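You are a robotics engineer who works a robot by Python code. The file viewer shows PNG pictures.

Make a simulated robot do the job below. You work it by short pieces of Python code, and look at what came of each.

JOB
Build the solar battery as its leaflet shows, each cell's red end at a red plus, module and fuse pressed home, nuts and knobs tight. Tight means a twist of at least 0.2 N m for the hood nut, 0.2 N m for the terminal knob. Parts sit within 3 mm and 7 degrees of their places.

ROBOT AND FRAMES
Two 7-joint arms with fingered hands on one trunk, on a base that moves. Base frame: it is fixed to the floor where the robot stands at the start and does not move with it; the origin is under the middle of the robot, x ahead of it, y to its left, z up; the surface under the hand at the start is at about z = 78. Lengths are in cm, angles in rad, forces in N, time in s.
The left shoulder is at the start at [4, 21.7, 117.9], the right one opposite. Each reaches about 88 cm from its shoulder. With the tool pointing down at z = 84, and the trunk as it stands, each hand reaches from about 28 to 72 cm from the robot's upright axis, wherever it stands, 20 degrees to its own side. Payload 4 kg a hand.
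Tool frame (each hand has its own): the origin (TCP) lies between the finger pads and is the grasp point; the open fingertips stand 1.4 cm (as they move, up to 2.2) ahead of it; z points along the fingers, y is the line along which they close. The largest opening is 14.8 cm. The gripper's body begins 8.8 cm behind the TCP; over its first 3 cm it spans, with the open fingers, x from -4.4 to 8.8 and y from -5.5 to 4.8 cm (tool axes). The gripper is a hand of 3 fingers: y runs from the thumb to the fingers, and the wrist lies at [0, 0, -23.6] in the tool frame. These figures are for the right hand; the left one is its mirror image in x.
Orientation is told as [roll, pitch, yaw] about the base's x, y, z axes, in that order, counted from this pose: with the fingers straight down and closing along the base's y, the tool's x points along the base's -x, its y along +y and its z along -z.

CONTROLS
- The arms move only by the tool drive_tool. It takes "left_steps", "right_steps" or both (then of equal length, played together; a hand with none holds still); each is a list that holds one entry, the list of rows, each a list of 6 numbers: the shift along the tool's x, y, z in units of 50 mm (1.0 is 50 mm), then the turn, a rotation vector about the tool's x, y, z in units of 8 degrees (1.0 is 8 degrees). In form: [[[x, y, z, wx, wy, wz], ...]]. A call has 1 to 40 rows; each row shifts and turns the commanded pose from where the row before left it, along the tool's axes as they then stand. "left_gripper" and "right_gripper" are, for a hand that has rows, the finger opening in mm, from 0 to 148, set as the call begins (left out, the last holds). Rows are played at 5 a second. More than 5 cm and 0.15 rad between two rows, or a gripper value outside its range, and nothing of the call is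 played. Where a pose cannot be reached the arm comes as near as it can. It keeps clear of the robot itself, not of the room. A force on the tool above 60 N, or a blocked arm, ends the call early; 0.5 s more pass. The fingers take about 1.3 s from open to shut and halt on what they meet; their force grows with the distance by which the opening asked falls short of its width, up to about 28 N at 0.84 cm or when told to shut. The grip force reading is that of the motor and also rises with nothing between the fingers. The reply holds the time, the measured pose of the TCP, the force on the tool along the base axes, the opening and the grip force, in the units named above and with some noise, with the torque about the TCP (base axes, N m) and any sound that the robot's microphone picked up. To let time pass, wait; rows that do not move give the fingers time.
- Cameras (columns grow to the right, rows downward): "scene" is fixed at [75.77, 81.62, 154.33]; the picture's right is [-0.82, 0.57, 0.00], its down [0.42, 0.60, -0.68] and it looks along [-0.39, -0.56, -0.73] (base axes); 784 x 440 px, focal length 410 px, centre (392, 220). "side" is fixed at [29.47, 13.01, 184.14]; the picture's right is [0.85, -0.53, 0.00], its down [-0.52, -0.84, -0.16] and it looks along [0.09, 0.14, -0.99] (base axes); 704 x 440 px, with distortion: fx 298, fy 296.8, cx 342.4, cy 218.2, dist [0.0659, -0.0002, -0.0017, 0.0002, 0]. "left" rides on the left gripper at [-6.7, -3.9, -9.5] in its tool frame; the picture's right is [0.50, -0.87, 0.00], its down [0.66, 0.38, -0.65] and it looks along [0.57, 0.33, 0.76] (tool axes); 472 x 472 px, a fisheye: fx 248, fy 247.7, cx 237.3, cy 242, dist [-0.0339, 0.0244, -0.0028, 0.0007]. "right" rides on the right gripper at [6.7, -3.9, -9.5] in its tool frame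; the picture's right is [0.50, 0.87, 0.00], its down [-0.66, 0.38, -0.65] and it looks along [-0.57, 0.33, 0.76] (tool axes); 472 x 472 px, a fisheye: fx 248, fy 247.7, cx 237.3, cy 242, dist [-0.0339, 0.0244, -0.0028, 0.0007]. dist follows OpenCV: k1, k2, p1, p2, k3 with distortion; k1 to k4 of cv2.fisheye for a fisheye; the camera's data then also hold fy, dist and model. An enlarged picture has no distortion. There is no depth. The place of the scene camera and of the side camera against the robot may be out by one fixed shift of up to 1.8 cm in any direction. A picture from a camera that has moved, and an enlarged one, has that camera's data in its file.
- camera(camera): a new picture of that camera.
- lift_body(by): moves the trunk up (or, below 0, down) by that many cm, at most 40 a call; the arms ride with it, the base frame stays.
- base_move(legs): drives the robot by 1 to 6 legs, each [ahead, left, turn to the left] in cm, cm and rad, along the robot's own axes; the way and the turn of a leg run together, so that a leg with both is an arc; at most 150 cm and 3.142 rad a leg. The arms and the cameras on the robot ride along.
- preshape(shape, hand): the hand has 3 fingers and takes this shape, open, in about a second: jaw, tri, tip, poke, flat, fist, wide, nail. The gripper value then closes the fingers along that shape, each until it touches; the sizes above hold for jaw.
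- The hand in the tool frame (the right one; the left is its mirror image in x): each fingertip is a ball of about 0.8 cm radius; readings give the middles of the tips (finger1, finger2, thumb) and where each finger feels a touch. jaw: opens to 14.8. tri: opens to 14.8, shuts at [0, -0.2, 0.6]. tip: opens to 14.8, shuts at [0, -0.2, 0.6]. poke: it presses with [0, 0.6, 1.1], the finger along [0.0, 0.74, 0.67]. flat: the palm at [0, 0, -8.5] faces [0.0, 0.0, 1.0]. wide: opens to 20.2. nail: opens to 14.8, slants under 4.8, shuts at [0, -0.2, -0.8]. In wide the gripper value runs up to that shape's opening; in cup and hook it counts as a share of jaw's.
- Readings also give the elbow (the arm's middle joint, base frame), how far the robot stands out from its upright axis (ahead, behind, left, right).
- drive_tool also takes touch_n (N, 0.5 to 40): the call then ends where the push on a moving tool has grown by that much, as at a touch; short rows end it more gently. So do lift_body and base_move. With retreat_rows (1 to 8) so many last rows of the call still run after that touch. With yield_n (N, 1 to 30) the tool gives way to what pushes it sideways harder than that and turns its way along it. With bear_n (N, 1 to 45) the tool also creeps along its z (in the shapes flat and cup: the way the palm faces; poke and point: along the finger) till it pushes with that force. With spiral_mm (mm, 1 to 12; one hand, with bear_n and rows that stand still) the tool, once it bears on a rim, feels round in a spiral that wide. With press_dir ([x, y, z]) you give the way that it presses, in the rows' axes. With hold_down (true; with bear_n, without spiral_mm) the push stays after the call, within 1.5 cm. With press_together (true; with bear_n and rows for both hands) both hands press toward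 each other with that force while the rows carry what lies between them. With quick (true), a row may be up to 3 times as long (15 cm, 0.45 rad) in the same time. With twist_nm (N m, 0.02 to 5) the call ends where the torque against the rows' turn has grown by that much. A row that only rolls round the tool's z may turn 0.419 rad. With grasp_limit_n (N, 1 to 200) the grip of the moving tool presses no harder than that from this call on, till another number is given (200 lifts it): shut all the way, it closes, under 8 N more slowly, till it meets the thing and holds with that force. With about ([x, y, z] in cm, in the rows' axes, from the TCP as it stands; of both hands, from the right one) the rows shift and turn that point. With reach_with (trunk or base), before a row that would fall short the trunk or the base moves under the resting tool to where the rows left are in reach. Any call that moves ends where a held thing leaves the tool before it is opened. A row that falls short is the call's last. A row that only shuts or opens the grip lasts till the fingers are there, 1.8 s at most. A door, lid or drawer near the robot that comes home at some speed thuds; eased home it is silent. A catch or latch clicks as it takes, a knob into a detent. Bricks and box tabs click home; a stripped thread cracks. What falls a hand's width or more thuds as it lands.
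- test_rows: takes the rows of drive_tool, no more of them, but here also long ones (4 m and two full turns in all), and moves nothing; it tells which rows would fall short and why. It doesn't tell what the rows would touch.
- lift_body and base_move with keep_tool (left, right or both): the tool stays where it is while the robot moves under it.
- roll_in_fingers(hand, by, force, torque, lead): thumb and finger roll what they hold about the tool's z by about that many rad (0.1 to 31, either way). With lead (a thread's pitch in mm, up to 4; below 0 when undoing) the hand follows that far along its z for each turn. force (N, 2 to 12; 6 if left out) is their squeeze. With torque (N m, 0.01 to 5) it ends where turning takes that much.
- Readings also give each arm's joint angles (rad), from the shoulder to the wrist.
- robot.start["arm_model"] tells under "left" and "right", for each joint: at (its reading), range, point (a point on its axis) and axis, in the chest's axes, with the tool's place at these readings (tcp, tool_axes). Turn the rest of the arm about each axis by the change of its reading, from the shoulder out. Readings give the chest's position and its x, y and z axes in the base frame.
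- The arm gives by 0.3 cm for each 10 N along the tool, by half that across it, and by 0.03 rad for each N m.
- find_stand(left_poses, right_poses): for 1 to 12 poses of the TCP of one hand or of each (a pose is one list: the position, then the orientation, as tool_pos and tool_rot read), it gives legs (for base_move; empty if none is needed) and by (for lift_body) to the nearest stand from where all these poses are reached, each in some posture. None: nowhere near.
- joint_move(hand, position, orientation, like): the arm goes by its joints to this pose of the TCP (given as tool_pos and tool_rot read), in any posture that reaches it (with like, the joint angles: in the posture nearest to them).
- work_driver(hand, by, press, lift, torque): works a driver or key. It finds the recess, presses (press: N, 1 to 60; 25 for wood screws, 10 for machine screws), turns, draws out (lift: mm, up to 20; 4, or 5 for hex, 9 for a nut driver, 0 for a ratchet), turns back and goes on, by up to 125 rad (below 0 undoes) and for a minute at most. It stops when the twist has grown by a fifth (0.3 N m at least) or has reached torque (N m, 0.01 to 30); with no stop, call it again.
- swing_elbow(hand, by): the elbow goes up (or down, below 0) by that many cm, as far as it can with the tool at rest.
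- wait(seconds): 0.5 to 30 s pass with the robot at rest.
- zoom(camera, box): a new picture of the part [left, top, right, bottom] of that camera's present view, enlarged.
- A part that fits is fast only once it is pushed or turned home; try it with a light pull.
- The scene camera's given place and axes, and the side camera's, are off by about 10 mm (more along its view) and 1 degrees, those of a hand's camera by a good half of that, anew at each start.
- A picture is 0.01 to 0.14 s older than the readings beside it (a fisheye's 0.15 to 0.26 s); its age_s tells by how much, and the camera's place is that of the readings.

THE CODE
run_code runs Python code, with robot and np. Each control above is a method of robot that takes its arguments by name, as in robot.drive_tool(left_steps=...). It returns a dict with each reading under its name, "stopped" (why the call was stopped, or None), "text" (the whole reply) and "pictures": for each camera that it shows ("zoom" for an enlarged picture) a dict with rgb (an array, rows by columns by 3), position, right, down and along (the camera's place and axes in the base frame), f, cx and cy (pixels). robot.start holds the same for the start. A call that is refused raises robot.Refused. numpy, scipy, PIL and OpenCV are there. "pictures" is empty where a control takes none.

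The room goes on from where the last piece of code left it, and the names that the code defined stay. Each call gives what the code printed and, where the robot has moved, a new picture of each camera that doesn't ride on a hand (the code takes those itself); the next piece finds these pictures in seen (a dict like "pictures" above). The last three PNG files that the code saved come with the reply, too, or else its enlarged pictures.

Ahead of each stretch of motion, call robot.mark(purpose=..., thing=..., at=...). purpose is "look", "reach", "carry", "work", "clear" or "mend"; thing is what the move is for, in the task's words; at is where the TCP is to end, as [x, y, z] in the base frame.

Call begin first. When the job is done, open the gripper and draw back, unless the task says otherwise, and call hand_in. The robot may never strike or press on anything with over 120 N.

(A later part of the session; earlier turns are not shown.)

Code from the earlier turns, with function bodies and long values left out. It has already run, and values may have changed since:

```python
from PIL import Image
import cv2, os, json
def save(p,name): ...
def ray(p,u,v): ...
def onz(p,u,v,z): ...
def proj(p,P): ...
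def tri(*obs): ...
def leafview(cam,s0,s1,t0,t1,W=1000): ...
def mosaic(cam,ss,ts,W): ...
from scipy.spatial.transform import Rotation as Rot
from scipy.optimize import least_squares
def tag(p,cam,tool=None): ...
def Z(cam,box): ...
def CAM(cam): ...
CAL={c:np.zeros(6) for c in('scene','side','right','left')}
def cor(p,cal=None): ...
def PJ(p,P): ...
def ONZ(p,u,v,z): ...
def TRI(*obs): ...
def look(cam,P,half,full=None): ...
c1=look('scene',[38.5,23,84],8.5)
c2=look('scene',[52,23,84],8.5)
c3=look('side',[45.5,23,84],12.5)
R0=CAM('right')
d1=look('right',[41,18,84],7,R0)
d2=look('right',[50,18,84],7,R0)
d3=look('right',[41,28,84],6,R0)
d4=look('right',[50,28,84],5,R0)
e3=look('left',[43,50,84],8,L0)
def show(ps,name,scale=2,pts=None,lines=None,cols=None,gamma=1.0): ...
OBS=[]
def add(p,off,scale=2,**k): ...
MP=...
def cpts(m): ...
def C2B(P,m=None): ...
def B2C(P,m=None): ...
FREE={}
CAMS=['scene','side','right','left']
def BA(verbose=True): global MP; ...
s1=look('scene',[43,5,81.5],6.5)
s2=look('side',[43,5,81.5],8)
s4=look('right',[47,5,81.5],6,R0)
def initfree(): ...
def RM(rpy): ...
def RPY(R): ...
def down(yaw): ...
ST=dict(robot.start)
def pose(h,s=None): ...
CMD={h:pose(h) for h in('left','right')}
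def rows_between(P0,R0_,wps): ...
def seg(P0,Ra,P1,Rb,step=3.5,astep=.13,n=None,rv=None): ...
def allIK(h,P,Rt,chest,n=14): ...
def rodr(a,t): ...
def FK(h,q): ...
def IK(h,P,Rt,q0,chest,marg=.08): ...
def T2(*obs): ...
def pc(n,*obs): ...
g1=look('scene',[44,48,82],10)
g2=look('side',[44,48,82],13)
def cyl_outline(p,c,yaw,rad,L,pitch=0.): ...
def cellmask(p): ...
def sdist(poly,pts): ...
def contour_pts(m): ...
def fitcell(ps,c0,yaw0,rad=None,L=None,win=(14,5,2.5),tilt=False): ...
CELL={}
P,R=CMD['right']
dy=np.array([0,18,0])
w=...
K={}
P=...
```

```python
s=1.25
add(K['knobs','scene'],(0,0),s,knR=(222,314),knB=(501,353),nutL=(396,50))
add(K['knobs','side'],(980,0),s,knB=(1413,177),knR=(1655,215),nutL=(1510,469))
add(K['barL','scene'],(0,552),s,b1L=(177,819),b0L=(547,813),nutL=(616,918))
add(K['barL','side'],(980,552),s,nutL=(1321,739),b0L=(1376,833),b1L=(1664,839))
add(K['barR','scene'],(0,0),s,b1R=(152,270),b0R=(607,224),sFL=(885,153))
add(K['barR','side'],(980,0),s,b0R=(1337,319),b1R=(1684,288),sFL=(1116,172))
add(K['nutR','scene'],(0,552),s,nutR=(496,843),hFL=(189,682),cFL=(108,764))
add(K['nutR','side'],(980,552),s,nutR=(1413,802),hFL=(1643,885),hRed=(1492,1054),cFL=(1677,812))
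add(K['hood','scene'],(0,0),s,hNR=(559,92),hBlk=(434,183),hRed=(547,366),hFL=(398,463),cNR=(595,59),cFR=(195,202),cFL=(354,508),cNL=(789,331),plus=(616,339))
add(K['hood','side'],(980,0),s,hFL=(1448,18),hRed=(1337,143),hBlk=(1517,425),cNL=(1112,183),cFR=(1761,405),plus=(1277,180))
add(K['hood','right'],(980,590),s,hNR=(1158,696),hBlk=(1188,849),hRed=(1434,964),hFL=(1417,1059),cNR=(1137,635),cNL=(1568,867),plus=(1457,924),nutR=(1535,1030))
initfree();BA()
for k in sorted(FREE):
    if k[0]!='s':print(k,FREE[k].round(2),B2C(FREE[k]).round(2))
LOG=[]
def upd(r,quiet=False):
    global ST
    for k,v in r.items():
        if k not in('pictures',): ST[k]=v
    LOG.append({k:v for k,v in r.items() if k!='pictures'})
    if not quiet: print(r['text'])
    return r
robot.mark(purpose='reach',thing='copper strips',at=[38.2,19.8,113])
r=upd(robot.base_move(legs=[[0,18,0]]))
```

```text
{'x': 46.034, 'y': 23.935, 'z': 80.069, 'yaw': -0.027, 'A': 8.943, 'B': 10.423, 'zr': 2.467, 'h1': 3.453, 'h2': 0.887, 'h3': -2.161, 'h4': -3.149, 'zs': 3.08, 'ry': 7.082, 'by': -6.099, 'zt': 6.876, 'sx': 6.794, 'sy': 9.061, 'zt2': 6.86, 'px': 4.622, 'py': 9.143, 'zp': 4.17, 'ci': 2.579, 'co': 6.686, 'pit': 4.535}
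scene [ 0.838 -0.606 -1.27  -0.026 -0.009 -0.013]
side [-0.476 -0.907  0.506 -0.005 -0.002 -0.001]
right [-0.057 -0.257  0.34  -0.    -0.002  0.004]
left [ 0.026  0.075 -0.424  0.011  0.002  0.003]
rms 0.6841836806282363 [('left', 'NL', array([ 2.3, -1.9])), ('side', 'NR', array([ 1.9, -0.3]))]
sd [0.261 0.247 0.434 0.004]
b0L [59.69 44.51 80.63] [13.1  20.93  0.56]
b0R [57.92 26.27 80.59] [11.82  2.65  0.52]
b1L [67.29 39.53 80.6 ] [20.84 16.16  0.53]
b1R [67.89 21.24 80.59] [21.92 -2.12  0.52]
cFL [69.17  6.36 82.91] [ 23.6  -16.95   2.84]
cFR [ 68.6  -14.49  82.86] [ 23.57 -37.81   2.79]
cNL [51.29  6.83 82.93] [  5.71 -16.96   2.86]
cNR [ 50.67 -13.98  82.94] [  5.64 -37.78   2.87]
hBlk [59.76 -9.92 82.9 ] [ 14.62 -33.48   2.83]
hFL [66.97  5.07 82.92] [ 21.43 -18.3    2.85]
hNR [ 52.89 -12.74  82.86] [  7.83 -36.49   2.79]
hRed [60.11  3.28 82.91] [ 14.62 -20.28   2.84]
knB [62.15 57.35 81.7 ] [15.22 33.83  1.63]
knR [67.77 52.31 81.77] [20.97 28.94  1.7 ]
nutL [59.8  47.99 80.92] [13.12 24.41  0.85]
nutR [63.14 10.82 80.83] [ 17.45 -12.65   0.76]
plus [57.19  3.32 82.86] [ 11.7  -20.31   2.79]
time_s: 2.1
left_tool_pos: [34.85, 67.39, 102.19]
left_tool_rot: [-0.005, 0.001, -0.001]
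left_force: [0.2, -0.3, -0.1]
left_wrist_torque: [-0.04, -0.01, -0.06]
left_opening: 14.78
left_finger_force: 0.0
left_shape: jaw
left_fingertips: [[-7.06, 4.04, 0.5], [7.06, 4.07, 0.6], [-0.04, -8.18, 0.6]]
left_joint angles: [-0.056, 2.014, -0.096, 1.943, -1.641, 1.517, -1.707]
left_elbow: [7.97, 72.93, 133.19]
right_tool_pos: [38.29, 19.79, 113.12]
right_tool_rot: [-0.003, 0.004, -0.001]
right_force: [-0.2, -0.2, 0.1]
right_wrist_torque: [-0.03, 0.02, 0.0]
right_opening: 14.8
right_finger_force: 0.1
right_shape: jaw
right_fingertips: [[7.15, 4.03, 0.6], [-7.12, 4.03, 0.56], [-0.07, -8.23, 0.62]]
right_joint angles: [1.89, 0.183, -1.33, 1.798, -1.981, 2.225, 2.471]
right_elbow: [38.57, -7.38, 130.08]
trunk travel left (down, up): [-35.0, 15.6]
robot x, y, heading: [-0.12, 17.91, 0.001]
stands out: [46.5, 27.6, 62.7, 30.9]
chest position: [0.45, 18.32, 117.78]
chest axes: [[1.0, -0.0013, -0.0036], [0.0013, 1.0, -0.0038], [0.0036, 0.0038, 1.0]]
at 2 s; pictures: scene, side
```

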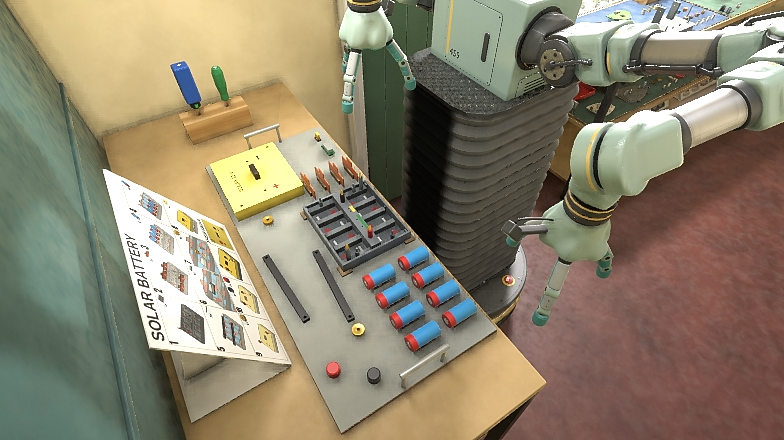

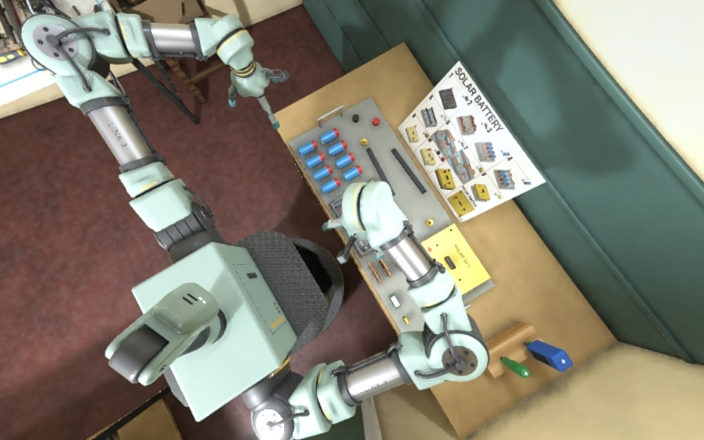

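```python
VIEW={}   # per-view pose corrections (reading noise)
def vkey(p): return (p['cam'],)+tuple(np.round(np.concatenate([p['position'],p['along']]),4))
def cor(p,cal=None,view=None):
    c=(cal or CAL)[p['cam']]
    if p['cam'] in('left','right'):
        if 'vk' not in p: p['vk']=vkey(p)
        c=c+(VIEW if view is None else view).get(p['vk'],0)
    if 'R0' not in p:
        R=np.stack([p['right'],p['down'],p['along']],1).astype(float);U,_,Vt=np.linalg.svd(R);p['R0']=U@Vt
    R=p['R0'];q=dict(p);q['position']=np.array(p['position'])+R@c[:3]
    R=R@cv2.Rodrigues(np.array(c[3:],float))[0]
    q['right'],q['down'],q['along']=R.T
    return q
def WP():
    P={k:C2B(v) for k,v in cpts(MP).items()};P.update(FREE);return P
def ortho(p,C,half,res=60,yaw=None):
    n=int(2*half*res);g=(np.arange(n)+.5)/res-n/res/2;a,b=np.meshgrid(g,g)
    yaw=MP['yaw'] if yaw is None else yaw
    ex=np.array([np.cos(yaw),np.sin(yaw),0]);ey=np.array([-np.sin(yaw),np.cos(yaw),0])
    G=np.array(C)-b[...,None]*ex-a[...,None]*ey
    uv=(PJ(p,G)-.5).astype(np.float32)
    return cv2.remap(p['rgb'],uv[...,0],uv[...,1],cv2.INTER_LINEAR),G
KIND={}
for n in 'nf':
    for k in range(4):
        for io in 'io':
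            KIND[n+str(k)+io]=('red',1.5,1.3) if (k%2==0)==(io=='o') else ('white',1.5,.75)
for n in('H1','H2','H3','H4'):KIND[n]=('dark',.45,.095)
for n in('hBlk','hFL','hNR','hRed'):KIND[n]=('dark',.9,.33)
KIND['plus']=('red',1.6,1.4);KIND['yel']=('yellow',1.4,1.45);KIND['grn']=('green',2.8,3.5)
FREE['yel']=C2B([-.75,-2.65,MP['zs']]);FREE['grn']=C2B([-.75,2.17,MP['zs']])
def blob(p,n,C):
    kind,half,area=KIND[n];res=90 if kind=='dark' else 45
    im,G=ortho(p,C,half+.4,res);f=im.astype(float);r,g,b=f[...,0],f[...,1],f[...,2];L=f.mean(2)+1
    sc={'red':(r-(g+b)/2)/L,'white':f.min(2),'dark':-L,'yellow':((r+g)/2-b)/L,'green':(g-(r+b)/2)/L}[kind]
    sc=cv2.GaussianBlur(sc,(0,0),1);bg=np.median(sc);fg=np.percentile(sc,100-40*area/(2*half+.8)**2)
    if fg-bg<(.15 if kind in('red','yellow','green') else 25):return None
    m=(sc>(bg+fg)/2).astype(np.uint8);N,lab,st,ce=cv2.connectedComponentsWithStats(m)
    best=None
    for i in range(1,N):
        A=st[i,4]/res**2;d=np.linalg.norm(ce[i]+.5-len(m)/2)/res
        if .6*area<A<1.5*area and d<.5 and(best is None or d<best[0]):best=(d,i,A)
    if best is None:return None
    d,i,A=best;x,y,w,h=st[i,:4]
    if x==0 or y==0 or x+w==len(m) or y+h==len(m):return None
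    mm=(lab==i)[y:y+h,x:x+w];sym=(mm&mm[::-1,::-1]).sum()/mm.sum()
    X=G[lab==i].mean(0)
    return X,A,sym,w/res,h/res
def measure(cam,names=None,full=None,verbose=True,store=True):
    full=full or CAM(cam);P=WP();q=cor(full);H,W=full['rgb'].shape[:2];out=[]
    for n in names or KIND:
        d=P[n]-q['position'];uv=proj(q,P[n])
        if d@q['along']/np.linalg.norm(d)<.6 or not(20<uv[0]<W-20 and 20<uv[1]<H-20):continue
        c=d@q['along']/np.linalg.norm(d)
        p=look(cam,P[n],max(KIND[n][1]+1.2,np.linalg.norm(d)/(7.5 if cam in('left','right') else 11)*1.)/c**.5,full)
        b=blob(p,n,P[n])
        if b is None:continue
        X,A,sym,w,h=b
        ok=sym>.88 and abs(A/KIND[n][2]-1)<(.3 if KIND[n][0]=='dark' else .13)
        if verbose:print(n,(X-P[n]).round(2),'A %.3f sym %.2f %.2fx%.2f'%(A,sym,w,h),ok)
        if ok: p2=dict(p);p2.pop('rgb');p2['rgb']=p['rgb'][:1,:1];out.append((p2,n,*PJ(p,X)))
    if store:OBS.extend(out)
    return out
R1=CAM('right');o=measure('right',full=R1,store=False);o2=measure('scene',store=False)
show(R1,'c1.png',2,pts=list(WP().values()))
```

```text
n0i [ 0.04  0.35 -0.  ] A 0.856 sym 1.00 1.76x0.49 False
n0o [0.04 0.35 0.  ] A 1.488 sym 0.99 1.76x1.78 False
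n1i [0.05 0.38 0.  ] A 1.489 sym 0.98 1.76x1.78 False
n1o [ 0.04  0.4  -0.  ] A 0.854 sym 1.00 1.76x0.49 False
n2i [ 0.04  0.41 -0.  ] A 0.856 sym 0.99 1.78x0.49 False
n2o [0.04 0.43 0.  ] A 1.483 sym 0.98 1.76x1.78 False
n3i [0.05 0.46 0.  ] A 1.498 sym 0.98 1.78x1.80 False
n3o [ 0.04  0.44 -0.  ] A 0.862 sym 0.96 1.76x0.51 False
f0i [ 0.04  0.37 -0.  ] A 0.614 sym 0.94 1.73x0.38 False
f0o [-0.01  0.36  0.  ] A 1.503 sym 0.97 1.78x1.78 False
f1i [ 0.21  0.39 -0.  ] A 0.942 sym 0.52 1.76x1.00 False
f1o [-0.02  0.37 -0.  ] A 0.876 sym 0.98 1.76x0.51 False
f2i [ 0.04  0.41 -0.  ] A 0.629 sym 0.96 1.73x0.38 False
f2o [-0.01  0.42  0.  ] A 1.516 sym 0.97 1.76x1.78 False
f3o [-0.01  0.44 -0.  ] A 0.879 sym 0.98 1.76x0.51 False
H1 [0.02 0.39 0.  ] A 0.090 sym 0.98 0.33x0.34 True
H2 [0.02 0.41 0.  ] A 0.091 sym 0.97 0.34x0.34 True
H3 [0.03 0.42 0.  ] A 0.091 sym 0.97 0.34x0.34 True
H4 [0.02 0.43 0.  ] A 0.091 sym 0.98 0.34x0.34 True
hBlk [ 0.04  0.46 -0.  ] A 0.393 sym 0.96 0.73x0.70 True
hFL [-0.    0.43  0.  ] A 0.394 sym 0.99 0.72x0.71 True
yel [ 0.04  0.43 -0.  ] A 1.387 sym 0.99 1.98x0.71 True
grn [ 0.04  0.4  -0.  ] A 3.448 sym 0.98 5.09x0.69 True
n0i [-0.03 -0.1  -0.  ] A 0.549 sym 0.97 1.51x0.42 False
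n0o [-0.25  0.03 -0.  ] A 0.841 sym 0.45 1.49x1.16 False
n1o [ 0.   -0.13 -0.  ] A 0.698 sym 0.97 1.42x0.53 True
n2i [-0.03 -0.16 -0.  ] A 0.472 sym 0.97 1.29x0.38 False
n2o [ 0.01 -0.07  0.  ] A 1.240 sym 0.50 1.29x1.78 False
f0i [-0.   -0.08 -0.  ] A 0.762 sym 0.99 1.51x0.51 True
f0o [ 0.22 -0.08 -0.  ] A 0.981 sym 0.55 1.49x1.20 False
f1i [ 0.   -0.03  0.  ] A 1.307 sym 0.63 1.38x1.78 False
f1o [ 0.02 -0.11 -0.  ] A 0.700 sym 0.98 1.40x0.51 True
f2i [ 0.   -0.15 -0.  ] A 0.656 sym 0.98 1.33x0.51 True
f2o [ 0.03 -0.03  0.  ] A 1.256 sym 0.51 1.27x1.78 False
f3i [ 0.01 -0.04  0.  ] A 1.212 sym 0.47 1.20x1.78 False
f3o [ 0.03 -0.17 -0.  ] A 0.608 sym 0.97 1.24x0.53 False
H1 [0.01 0.01 0.  ] A 0.084 sym 0.95 0.33x0.33 True
H2 [0.01 0.02 0.  ] A 0.084 sym 0.97 0.32x0.32 True
H3 [0.01 0.01 0.  ] A 0.083 sym 0.97 0.33x0.32 True
H4 [0.01 0.02 0.  ] A 0.086 sym 0.95 0.34x0.33 True
hBlk [ 0.01 -0.   -0.  ] A 0.400 sym 0.96 0.72x0.71 True
hFL [-0.    0.01  0.  ] A 0.402 sym 0.98 0.72x0.71 True
hNR [-0.01 -0.02 -0.  ] A 0.397 sym 0.96 0.73x0.71 True
hRed [ 0.02 -0.   -0.  ] A 0.398 sym 0.95 0.73x0.72 True
plus [-0.03 -0.04  0.  ] A 1.394 sym 0.97 1.78x1.76 True
yel [ 0.02 -0.   -0.  ] A 1.448 sym 0.99 2.02x0.73 True
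grn [ 0.02 -0.02 -0.  ] A 3.371 sym 0.96 5.11x0.69 True
at 2 s; pictures: c1.png
```

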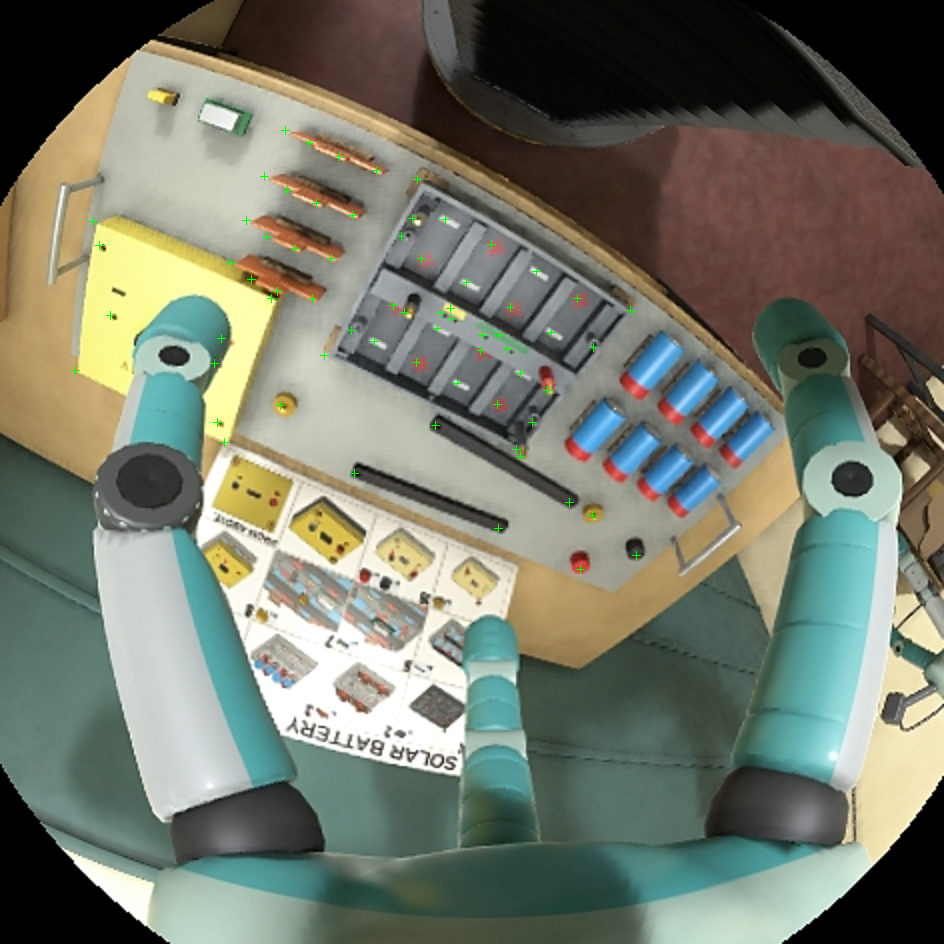

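```python
for n,(k,h,a) in list(KIND.items()):
    KIND[n]=(k,h,{'red':1.5,'white':.865,'yellow':1.42,'green':3.43}.get(k,.089 if n[0]=='H' else .397))
KIND['plus']=('red',1.6,1.44)
def measure(cam,names=None,full=None,verbose=False,store=True):
    full=full or CAM(cam);P=WP();q=cor(full);H,W=full['rgb'].shape[:2];out=[];E=[]
    for n in names or KIND:
        d=P[n]-q['position'];uv=proj(q,P[n]);c=d@q['along']/np.linalg.norm(d)
        if c<.6 or not(20<uv[0]<W-20 and 20<uv[1]<H-20):continue
        p=look(cam,P[n],max(KIND[n][1]+1.2,np.linalg.norm(d)/(7.5 if cam in('left','right') else 11))/c**.5,full)
        b=blob(p,n,P[n])
        if b is None:continue
        X,A,sym,w,h=b
        ok=sym>.92 and abs(A/KIND[n][2]-1)<(.2 if KIND[n][0]=='dark' else .065)
        if verbose:print(n,(X-P[n]).round(2),'A %.3f sym %.2f %.2fx%.2f'%(A,sym,w,h),ok)
        if ok: p2=dict(p);p2['rgb']=p['rgb'][:1,:1];out.append((p2,n,*PJ(p,X)));E.append(X-P[n])
    print(cam,len(out),[o[1] for o in out],'mean off',np.mean(E,0) if E else None,'sd',np.std(E,0) if E else None)
    if store:OBS.extend(out)
    return out
SIGV=np.array([.05,.05,.05,.002,.002,.002])
def rotv(w):
    return Rot.from_rotvec(w).as_matrix()
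def BA(verbose=True):
    global MP
    keys=list(MP);fk=list(FREE);names=list(cpts(MP))+fk;ni={n:i for i,n in enumerate(names)}
    views={};vi=[];pi=[];D=[];Wt=[]
    for p,n,u,v in OBS:
        cor(p);k=p.get('vk',p['cam']) if p['cam'] in('left','right') else p['cam']
        if k not in views: views[k]=(len(views),p['cam'],np.array(p['position'],float),p['R0'])
        o,d=ray(dict(p,right=np.array([1.,0,0]),down=np.array([0,1.,0]),along=np.array([0,0,1.])),u,v)
        vi.append(views[k][0]);pi.append(ni[n]);D.append(d);Wt.append(min(p['f']/d[2],1800)/.7)
    vi=np.array(vi);pi=np.array(pi);D=np.array(D);Wt=np.array(Wt)
    vk=list(views);hv=[k for k in vk if not isinstance(k,str)]
    VP=np.array([views[k][2] for k in vk]);VR=np.array([views[k][3] for k in vk]);vc=np.array([CAMS.index(views[k][1]) for k in vk]);hi=[views[k][0] for k in hv]
    SC=np.array([[1.1,1.1,1.5,.012,.012,.012]]*2+[[.35,.35,.45,.006,.006,.006]]*2)
    def unpack(x):
        i=len(keys);m=dict(zip(keys,x[:i]));cal=x[i:i+24].reshape(4,6);i+=24
        fr=x[i:i+3*len(fk)].reshape(-1,3);i+=3*len(fk);return m,cal,fr,x[i:].reshape(-1,6)
    def res(x,det=False):
        m,cal,fr,vw=unpack(x);P=np.vstack([C2B(list(cpts(m).values()),m),fr])
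        c=cal[vc].copy();c[hi]+=vw
        pos=VP+np.einsum('nij,nj->ni',VR,c[:,:3]);R=VR@rotv(c[:,3:])
        d=np.einsum('nji,nj->ni',R[vi],P[pi]-pos[vi]);d/=np.linalg.norm(d,axis=1)[:,None]
        e=(d-D)*Wt[:,None]
        if det:return np.linalg.norm(e,axis=1)
        return np.concatenate([e.ravel(),(cal/SC).ravel(),(vw/SIGV).ravel()]+[f(m,cal) for f in EXTRA])
    x0=np.concatenate([[MP[k] for k in keys]]+[CAL[c] for c in CAMS]+[FREE[k] for k in fk]+[VIEW.get(k,np.zeros(6)) for k in hv])
    s=least_squares(res,x0,x_scale='jac',max_nfev=25)
    MP,cal,fr,vw=unpack(s.x);CAL.update(zip(CAMS,cal));FREE.update(zip(fk,fr));VIEW.update(zip(hv,vw))
    if verbose:
        print({k:round(float(v),3) for k,v in MP.items()})
        sd=np.sqrt(np.diag(np.linalg.pinv(s.jac.T@s.jac)))
        for j,c in enumerate(CAMS):print(c,CAL[c].round(4),'sd',sd[len(keys)+6*j:len(keys)+6*j+6])
        e=res(s.x,True);print('rms',np.sqrt(np.mean(e**2)).round(2),[(OBS[i][0]['cam'],OBS[i][1],e[i].round(1)) for i in np.where(e>3.5)[0]],'sd',sd[:4])
        print('views',np.abs(vw/SIGV).max(1).round(1))
EXTRA=[]
measure('right',full=R1);measure('scene');measure('side');BA()
Image.new('RGB',(8,8)).save('n.png')
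```

```text
right 20 ['n0i', 'n0o', 'n1i', 'n1o', 'n2i', 'n2o', 'n3i', 'n3o', 'f0o', 'f1o', 'f2o', 'f3o', 'H1', 'H2', 'H3', 'H4', 'hBlk', 'hFL', 'yel', 'grn'] mean off [0.027 0.41  0.   ] sd [0.022 0.031 0.   ]
scene 11 ['H1', 'H2', 'H3', 'H4', 'hBlk', 'hFL', 'hNR', 'hRed', 'plus', 'yel', 'grn'] mean off [ 0.006 -0.    -0.   ] sd [0.014 0.018 0.   ]
side 5 ['n3o', 'hBlk', 'hFL', 'hRed', 'plus'] mean off [-0.005 -0.006 -0.   ] sd [0.01  0.019 0.   ]
{'x': 46.135, 'y': 23.935, 'z': 79.09, 'yaw': -0.028, 'A': 9.15, 'B': 10.667, 'zr': 2.549, 'h1': 3.529, 'h2': 0.909, 'h3': -2.21, 'h4': -3.218, 'zs': 3.173, 'ry': 7.252, 'by': -6.237, 'zt': 7.056, 'sx': 6.949, 'sy': 9.266, 'zt2': 7.041, 'px': 4.733, 'py': 9.358, 'zp': 4.277, 'ci': 2.63, 'co': 6.843, 'pit': 4.634}
scene [ 0.919 -0.024 -2.972 -0.027 -0.008 -0.011] sd [0.351 0.331 0.456 0.001 0.002 0.003]
side [-0.577 -1.045 -1.036 -0.007 -0.002  0.001] sd [0.319 0.34  0.438 0.002 0.002 0.003]
right [-0.425 -0.583 -0.104  0.    -0.003  0.005] sd [0.264 0.267 0.292 0.002 0.003 0.003]
left [-0.408  0.072 -0.18   0.008  0.001  0.004] sd [0.265 0.262 0.29  0.004 0.003 0.004]
rms 0.73 [] sd [0.262 0.25  0.344 0.003]
views [1.1 0.5 1.1]
at 2 s; pictures: n.png
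```

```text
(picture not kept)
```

```python
def brief(h,r=None):
    r=r or ST
    print(h,'t',r['time_s'],'pos',r[h+'_tool_pos'],'rot',r[h+'_tool_rot'],'F',r[h+'_force'],'T',r[h+'_wrist_torque'],'open',r[h+'_opening'],'grip',r[h+'_finger_force'],'stopped',r['stopped'])
    known=('time_s','left_','right_','trunk travel','robot x','stands out','chest ')
    for l in r['text'].split('\n'):
        if l.startswith(h+'_fingertips') or l.startswith(h+'_joint') or (l.startswith(h+'_') and not any(l.startswith(h+'_'+k) for k in('tool_pos','tool_rot','force:','wrist_torque','opening','finger_force','shape','elbow'))) or not l.startswith(known): print('   ',l)
def path(h,*tg,step=3.5,astep=.13,start=None):
    w=[start or pose(h)]
    for t in tg:
        P,R=t[0],t[1];kw=dict(step=step,astep=astep);kw.update(t[2] if len(t)>2 else {})
        w+=seg(*w[-1],P,R,**kw)
    return w
def drive(h,w,grip=None,hold=0,quiet=False,**kw):
    rows=rows_between(*w[0],w[1:])+[[0.]*6]*hold
    a={h+'_steps':[rows]}
    if grip is not None:a[h+'_gripper']=float(grip)
    r=upd(robot.drive_tool(**a,**kw),True)
    if not quiet:
        brief(h);P,R=pose(h);print('    err',(P-w[-1][0]).round(2),Rot.from_matrix(R@w[-1][1].T).as_rotvec().round(3),'rows',len(rows))
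    return r
def test(h,w): 
    t=robot.test_rows(**{h+'_steps':[rows_between(*w[0],w[1:])]})['text'];print(t.split('\n')[0]);return 'every row' in t
def stripc(k): return (FREE['s%dta'%k]+FREE['s%dtb'%k])/2
for k in range(4):print(stripc(k),FREE['s%da'%k]-FREE['s%db'%k],FREE['s%dta'%k]-FREE['s%dtb'%k])
YW=MP['yaw']
T=stripc(0)+[0,0,8]
robot.mark(purpose='reach',thing='copper strip',at=list(map(float,stripc(0))))
r=upd(robot.preshape(shape='tip',hand='right'),True);brief('right')
w=path('right',(T,down(np.pi/2+YW)))
if test('right',w): r=drive('right',w,grip=42,hold=1)
```

```text
[37.267  6.058 83.445] [0.23  8.536 0.088] [0.068 2.682 0.048]
[41.488  5.944 83.449] [0.219 8.521 0.021] [0.054 2.695 0.061]
[45.723  5.818 83.423] [0.206 8.536 0.015] [0.035 2.695 0.052]
[49.96   5.703 83.446] [0.206 8.564 0.013] [0.019 2.709 0.042]
right t 3.0 pos [38.36, 19.63, 113.13] rot [-0.002, 0.004, -0.001] F [-0.7, -0.5, 0.0] T [-0.01, -0.05, 0.01] open 14.8 grip 0.0 stopped None
    right_fingertips: [[7.15, 4.03, 0.6], [-7.12, 4.03, 0.56], [-0.07, -8.23, 0.62]]
    right_joint angles: [1.89, 0.185, -1.328, 1.799, -1.981, 2.224, 2.473]
every row is in reach
right t 6.9 pos [37.24, 5.92, 91.61] rot [0.005, 0.003, 1.539] F [0.5, 0.0, 0.7] T [0.0, -0.03, -0.04] open 4.15 grip 0.0 stopped None
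    right_fingertips: [[2.53, 1.39, 0.63], [-2.52, 1.35, 0.54], [-0.03, -2.86, 0.61]]
    right_joint angles: [1.625, 0.593, -1.735, 2.238, -2.15, 1.73, 1.145]
    right joints allow a turn about the tool's z of: [2.443, -4.363]
    err [-0.03 -0.14  0.17] [-0.003  0.005 -0.004] rows 13
at 7 s; pictures: scene, side
```

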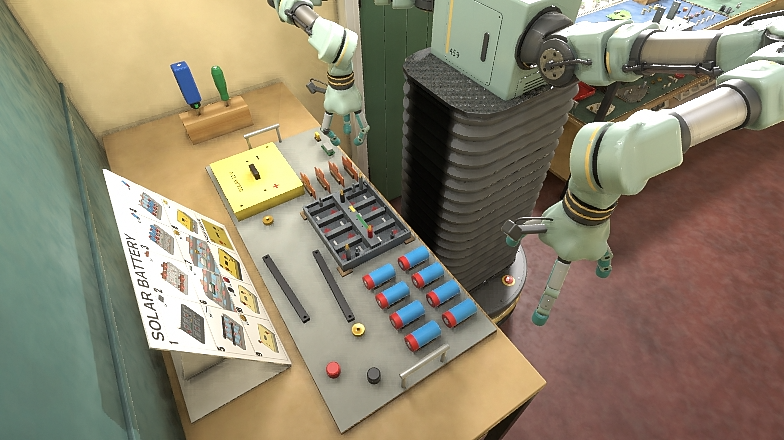

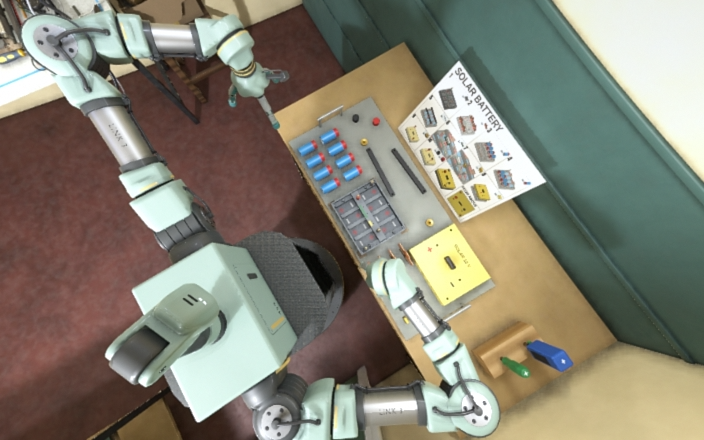

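```python
def T2B(h,p,s=None):
    P,R=pose(h,s);return np.asarray(p,float)@R.T+P
def B2T(h,p,s=None):
    P,R=pose(h,s);return (np.asarray(p,float)-P)@R
def sphere_outline(p,C,rad):
    o=cor(p)['position'];d=C-o;D=np.linalg.norm(d);d/=D;a=np.cross(d,[0,0,1.]);a/=np.linalg.norm(a);b=np.cross(d,a)
    t=np.linspace(0,2*np.pi,40)[:,None];return C-d*rad**2/D+rad*np.sqrt(1-(rad/D)**2)*(np.cos(t)*a+np.sin(t)*b)
R2=CAM('right');ST2=dict(ST)
measure('right',full=R2,verbose=True,store=False)
h1=look('right',stripc(0)+[0,0,-1],5.5,R2);h2=look('right',stripc(2)+[0,0,-1],6.5,R2);h3=look('right',T2B('right',[0,0,0]),4.5,R2)
tips=T2B('right',ST['right_fingertips'])
show([R2,h1,h2,h3],'c1.png',2,cols=2,pts=list(WP().values())+list(tips),lines=[sphere_outline(R2,t,.8) for t in tips])
h4=look('scene',T2B('right',[0,0,-3]),7);show(h4,'c2.png',2,pts=tips,lines=[sphere_outline(h4,t,.8) for t in tips])
```

```text
f2o [ 0.26  0.15 -0.  ] A 0.927 sym 0.55 0.98x1.84 False
f3i [ 0.35 -0.01 -0.  ] A 1.119 sym 0.49 1.33x1.38 False
right 0 [] mean off None sd None
at 7 s; pictures: c1.png, c2.png
```

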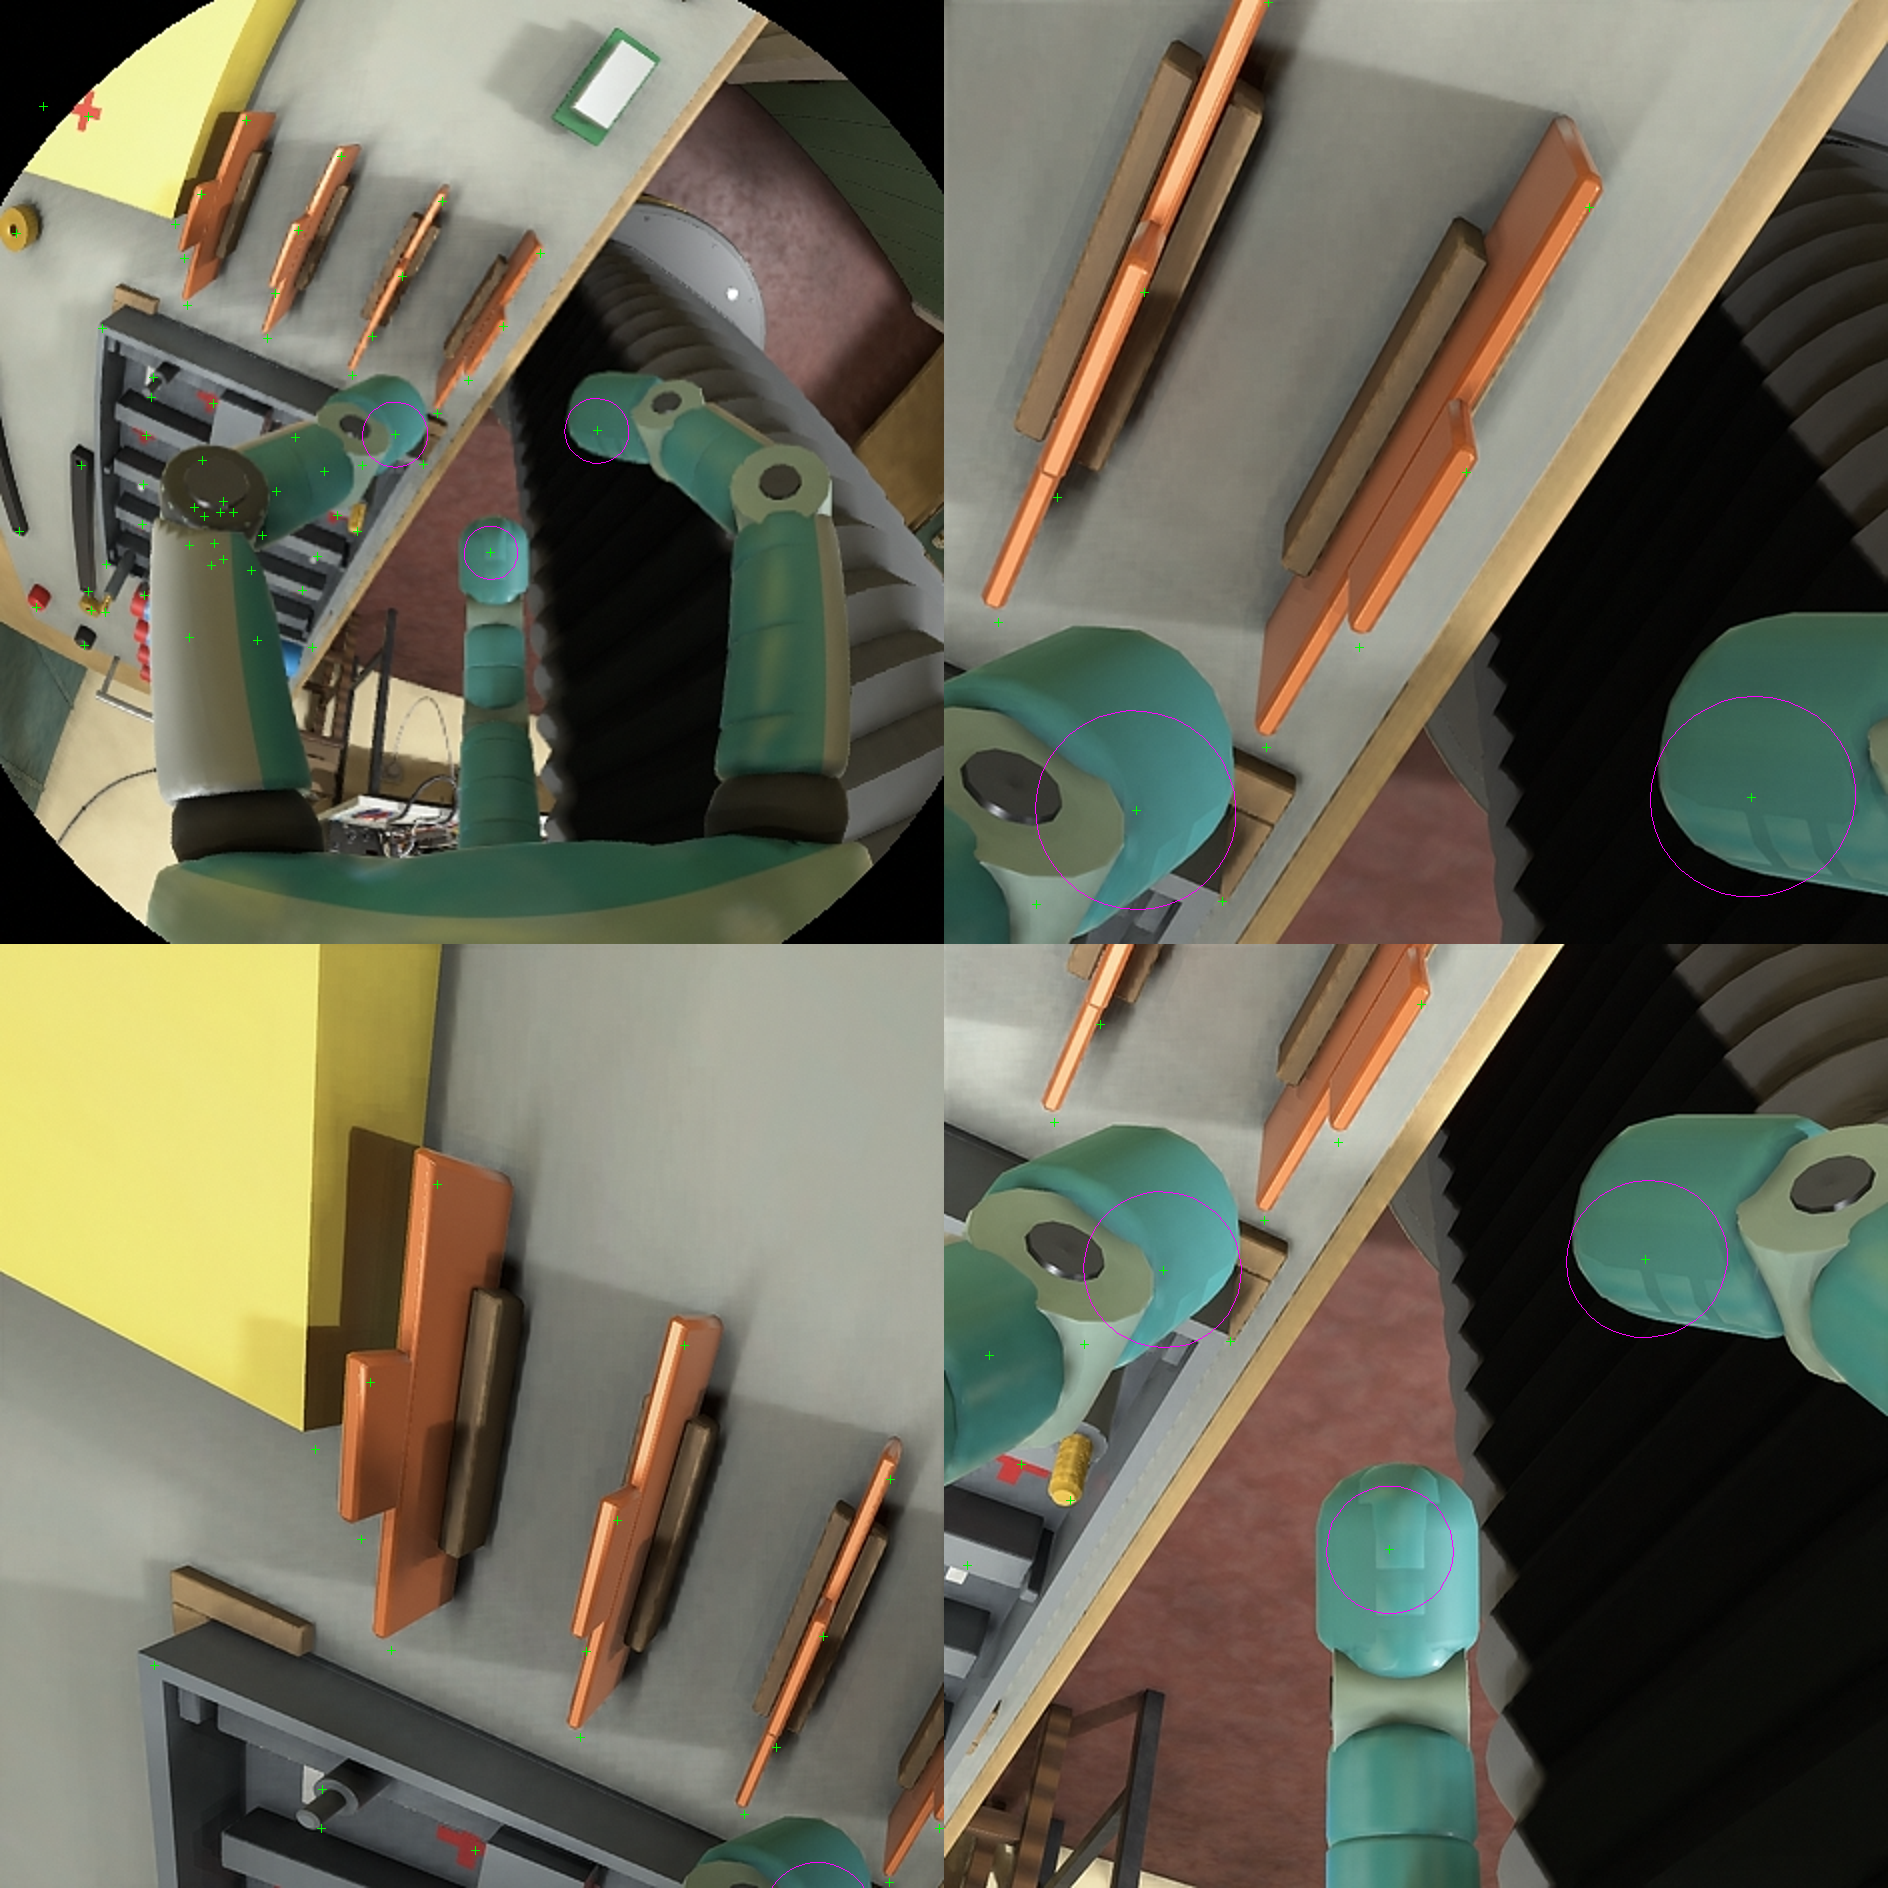

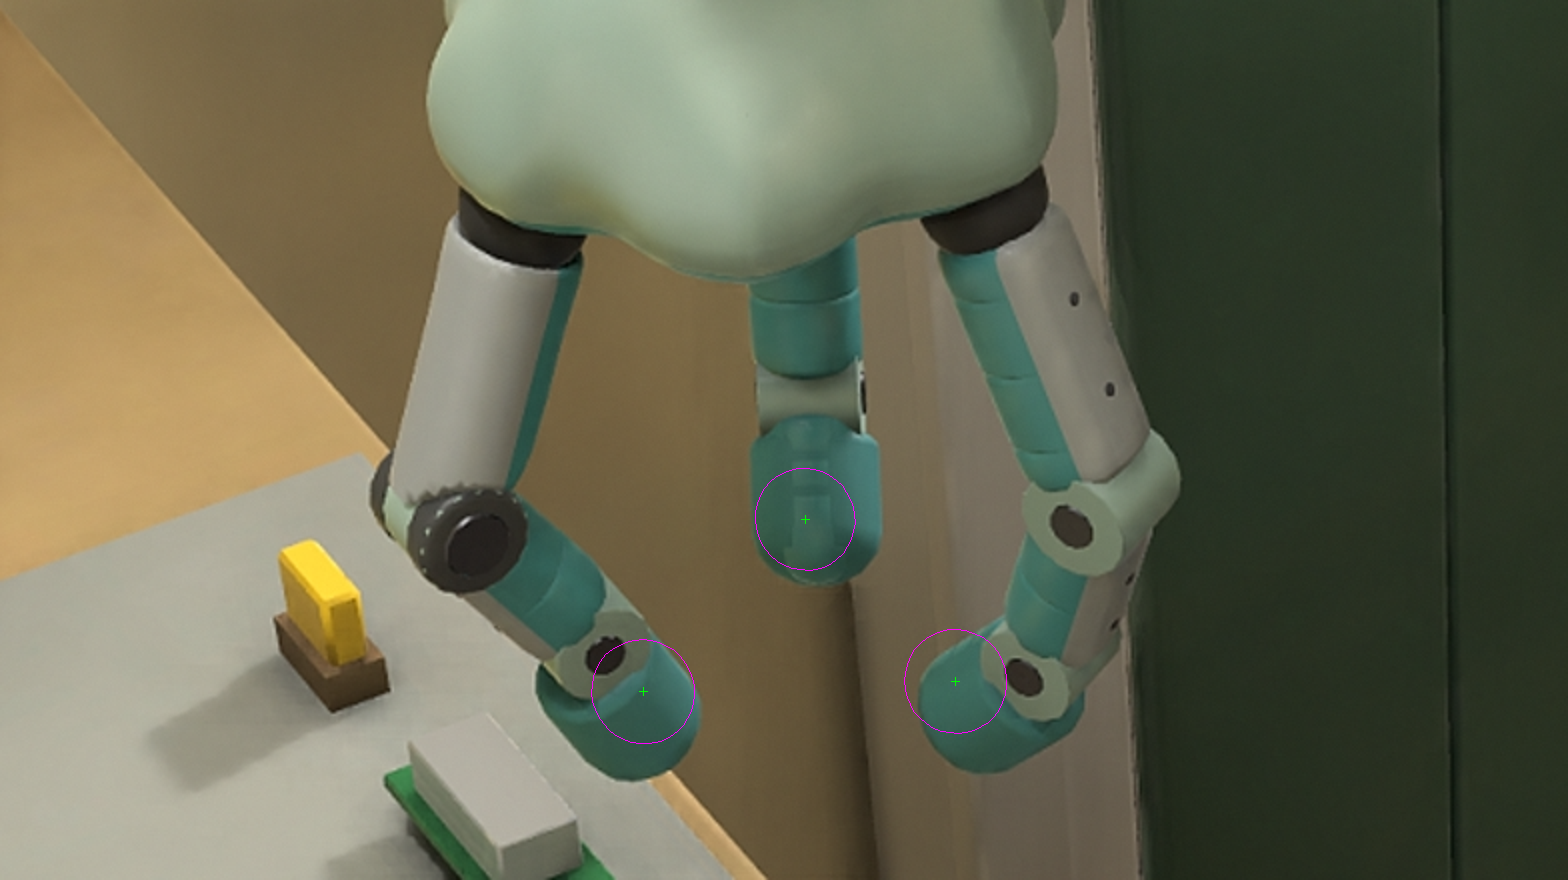

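```python
add(h1,(944,0),s0b=(1594,178),s0tb=(1468,450),s0ta=(1360,628),s0a=(1265,731),s1tb=(1137,261),s1ta=(1050,473),s1a=(994,603))
add(h2,(0,944),s3b=(423,1152),s3tb=(354,1357),s3ta=(346,1518),s3a=(379,1635),cNL=(303,1430),s2b=(678,1320),s2tb=(609,1498),s2ta=(579,1635),s2a=(575,1726),s1b=(889,1458),s1tb=(821,1621),s1ta=(774,1735),s1a=(741,1804),FR=(138,1653),pFR=(308,1816))
add(h3,(944,944),sNR=(1063,1496))
BA()
for k in range(4):print(stripc(k),FREE['s%da'%k]-FREE['s%db'%k],FREE['s%dta'%k]-FREE['s%dtb'%k],FREE['s%da'%k][2])
print('tray z',TRI((s1,1321/2,610/2),(h1,(1272-944)/2,622/2)))
show([h3],'c1.png',2,pts=list(WP().values())+list(tips),lines=[sphere_outline(R2,t,.8) for t in tips])
show(h4,'c2.png',1.5,pts=tips,lines=[sphere_outline(h4,t,.8) for t in tips])
```

```text
{'x': 46.349, 'y': 23.786, 'z': 79.325, 'yaw': -0.028, 'A': 9.101, 'B': 10.609, 'zr': 2.542, 'h1': 3.511, 'h2': 0.905, 'h3': -2.197, 'h4': -3.2, 'zs': 3.155, 'ry': 7.214, 'by': -6.206, 'zt': 7.018, 'sx': 6.908, 'sy': 9.212, 'zt2': 7.02, 'px': 4.711, 'py': 9.313, 'zp': 4.251, 'ci': 2.616, 'co': 6.806, 'pit': 4.609}
scene [ 0.656 -0.205 -2.604 -0.027 -0.009 -0.011] sd [0.276 0.257 0.331 0.001 0.002 0.002]
side [-0.263 -1.066 -0.707 -0.007 -0.002  0.   ] sd [0.204 0.251 0.335 0.002 0.002 0.003]
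right [-0.617 -0.418  0.061  0.    -0.003  0.004] sd [0.061 0.188 0.215 0.002 0.002 0.003]
left [-0.298 -0.115 -0.409  0.009  0.001  0.003] sd [0.146 0.212 0.246 0.004 0.003 0.003]
rms 0.76 [] sd [0.079 0.071 0.297 0.003]
views [1.  0.5 1.5 0.5]
[37.532  5.996 83.659] [0.225 8.483 0.058] [0.066 2.66  0.026] 82.0840723627542
[41.74   5.886 83.648] [0.206 8.472 0.008] [0.04  2.675 0.063] 82.05589461112751
[45.951  5.759 83.621] [0.195 8.489 0.01 ] [0.022 2.684 0.059] 82.03552734090688
[50.166  5.651 83.656] [0.204 8.513 0.008] [0.025 2.685 0.026] 82.03507039866714
tray z (array([37.677, 10.181, 78.902]), [0.05, 0.05])
at 7 s; pictures: c1.png, c2.png
```

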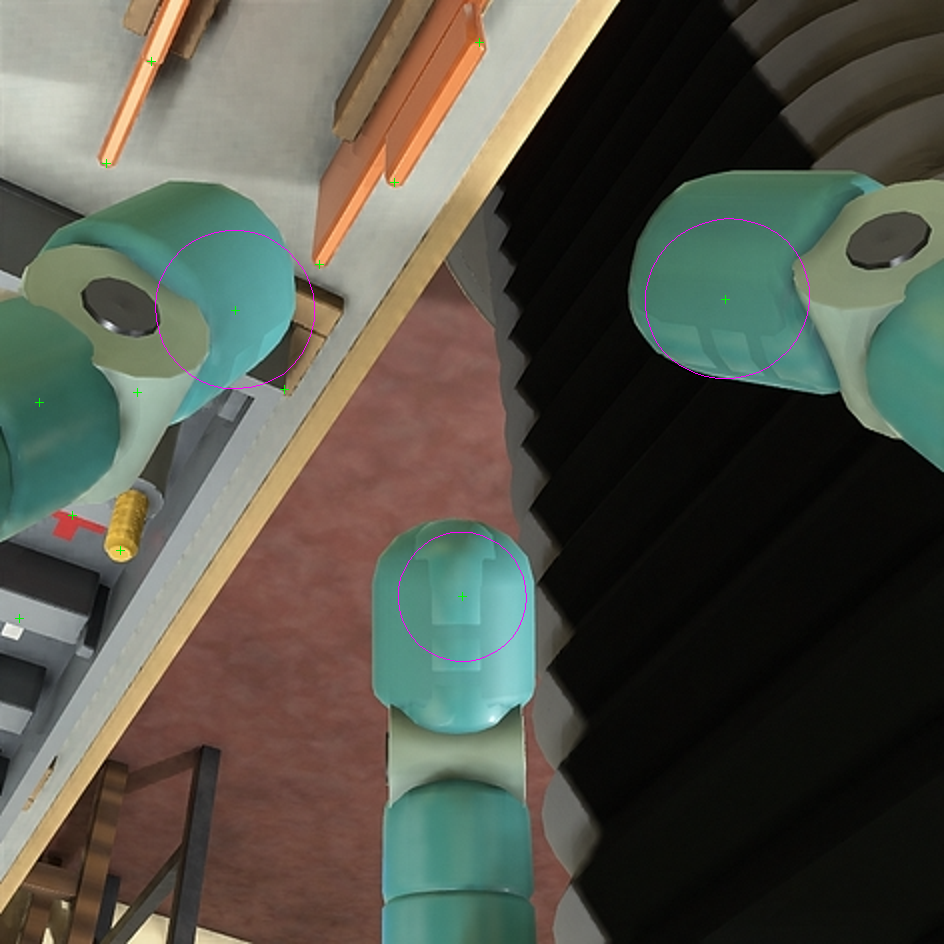

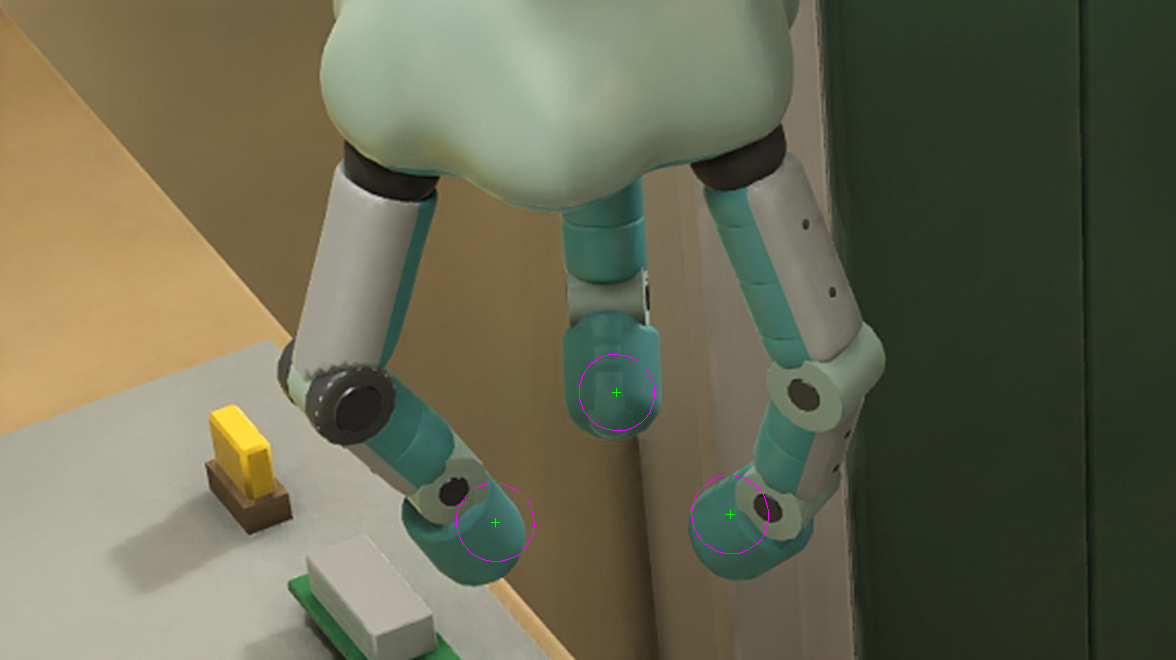

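```python
SIGV=np.array([.08,.08,.08,.0015,.0015,.0015]);BA()
sil={2:([(178,182),(212,183),(250,200),(280,230),(294,262),(294,305)],[(700,720),(697,745),(680,765),(660,777),(632,781),(605,772)]),
0:([(710,172),(680,182),(650,212),(632,255),(629,292),(640,325),(665,352)],[(752,535),(765,560),(790,578),(820,587),(850,578),(872,558),(881,535)]),
1:([(373,580),(385,555),(410,532),(440,520),(470,520),(500,533),(524,558),(535,585)],[(935,657),(922,680),(919,705),(925,735),(950,760),(985,773),(1015,768)])}
for i,(A,B) in sil.items():
    rays=[ray(cor(h3),u/2,v/2) for u,v in A]+[ray(cor(h4),u/2,v/2) for u,v in B]
    s=least_squares(lambda x:[np.linalg.norm(np.cross(x[:3]-o,d))-x[3] for o,d in rays],list(tips[i])+[1])
    print(i,B2T('right',s.x[:3]),s.x[3].round(3),np.abs(s.fun).max().round(3),ST['right_fingertips'][i])
# joints of the thumb (discs on its side)
print('dip',B2T('right',TRI((h3,121/2,306/2),(h4,605/2,655/2))[0]),'pip',B2T('right',TRI((R2,215/2,480/2),(h4,478/2,542/2))[0]))
print(B2T('right',cor(R2)['position']),VIEW[R2['vk']])
```

```text
{'x': 46.32, 'y': 23.788, 'z': 79.359, 'yaw': -0.027, 'A': 9.091, 'B': 10.598, 'zr': 2.539, 'h1': 3.507, 'h2': 0.903, 'h3': -2.197, 'h4': -3.199, 'zs': 3.152, 'ry': 7.206, 'by': -6.2, 'zt': 7.011, 'sx': 6.901, 'sy': 9.202, 'zt2': 7.013, 'px': 4.706, 'py': 9.304, 'zp': 4.247, 'ci': 2.614, 'co': 6.801, 'pit': 4.606}
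scene [ 0.718 -0.242 -2.506 -0.027 -0.009 -0.011] sd [0.294 0.271 0.384 0.001 0.002 0.003]
side [-0.26  -1.049 -0.636 -0.007 -0.002 -0.001] sd [0.212 0.257 0.37  0.002 0.002 0.003]
right [-0.622 -0.408  0.06   0.    -0.002  0.004] sd [0.081 0.194 0.22  0.001 0.002 0.003]
left [-0.253 -0.099 -0.397  0.009  0.002  0.003] sd [0.173 0.22  0.255 0.004 0.003 0.003]
rms 0.75 [] sd [0.093 0.093 0.312 0.003]
views [0.9 0.4 1.2 0.4]
2 [-0.057 -3.297  0.77 ] 1.0 0.028 [-0.03, -2.86, 0.61]
0 [2.776 1.388 0.671] 1.08 0.058 [2.53, 1.39, 0.63]
1 [-2.834  1.418  0.67 ] 1.069 0.024 [-2.52, 1.35, 0.54]
dip [ 0.106 -3.794 -0.427] pip [ 0.017 -5.767 -3.401]
[ 6.617 -4.629 -9.202] [-0.009 -0.004  0.033  0.    -0.    -0.   ]
at 7 s; pictures: none, as the robot has not moved
```

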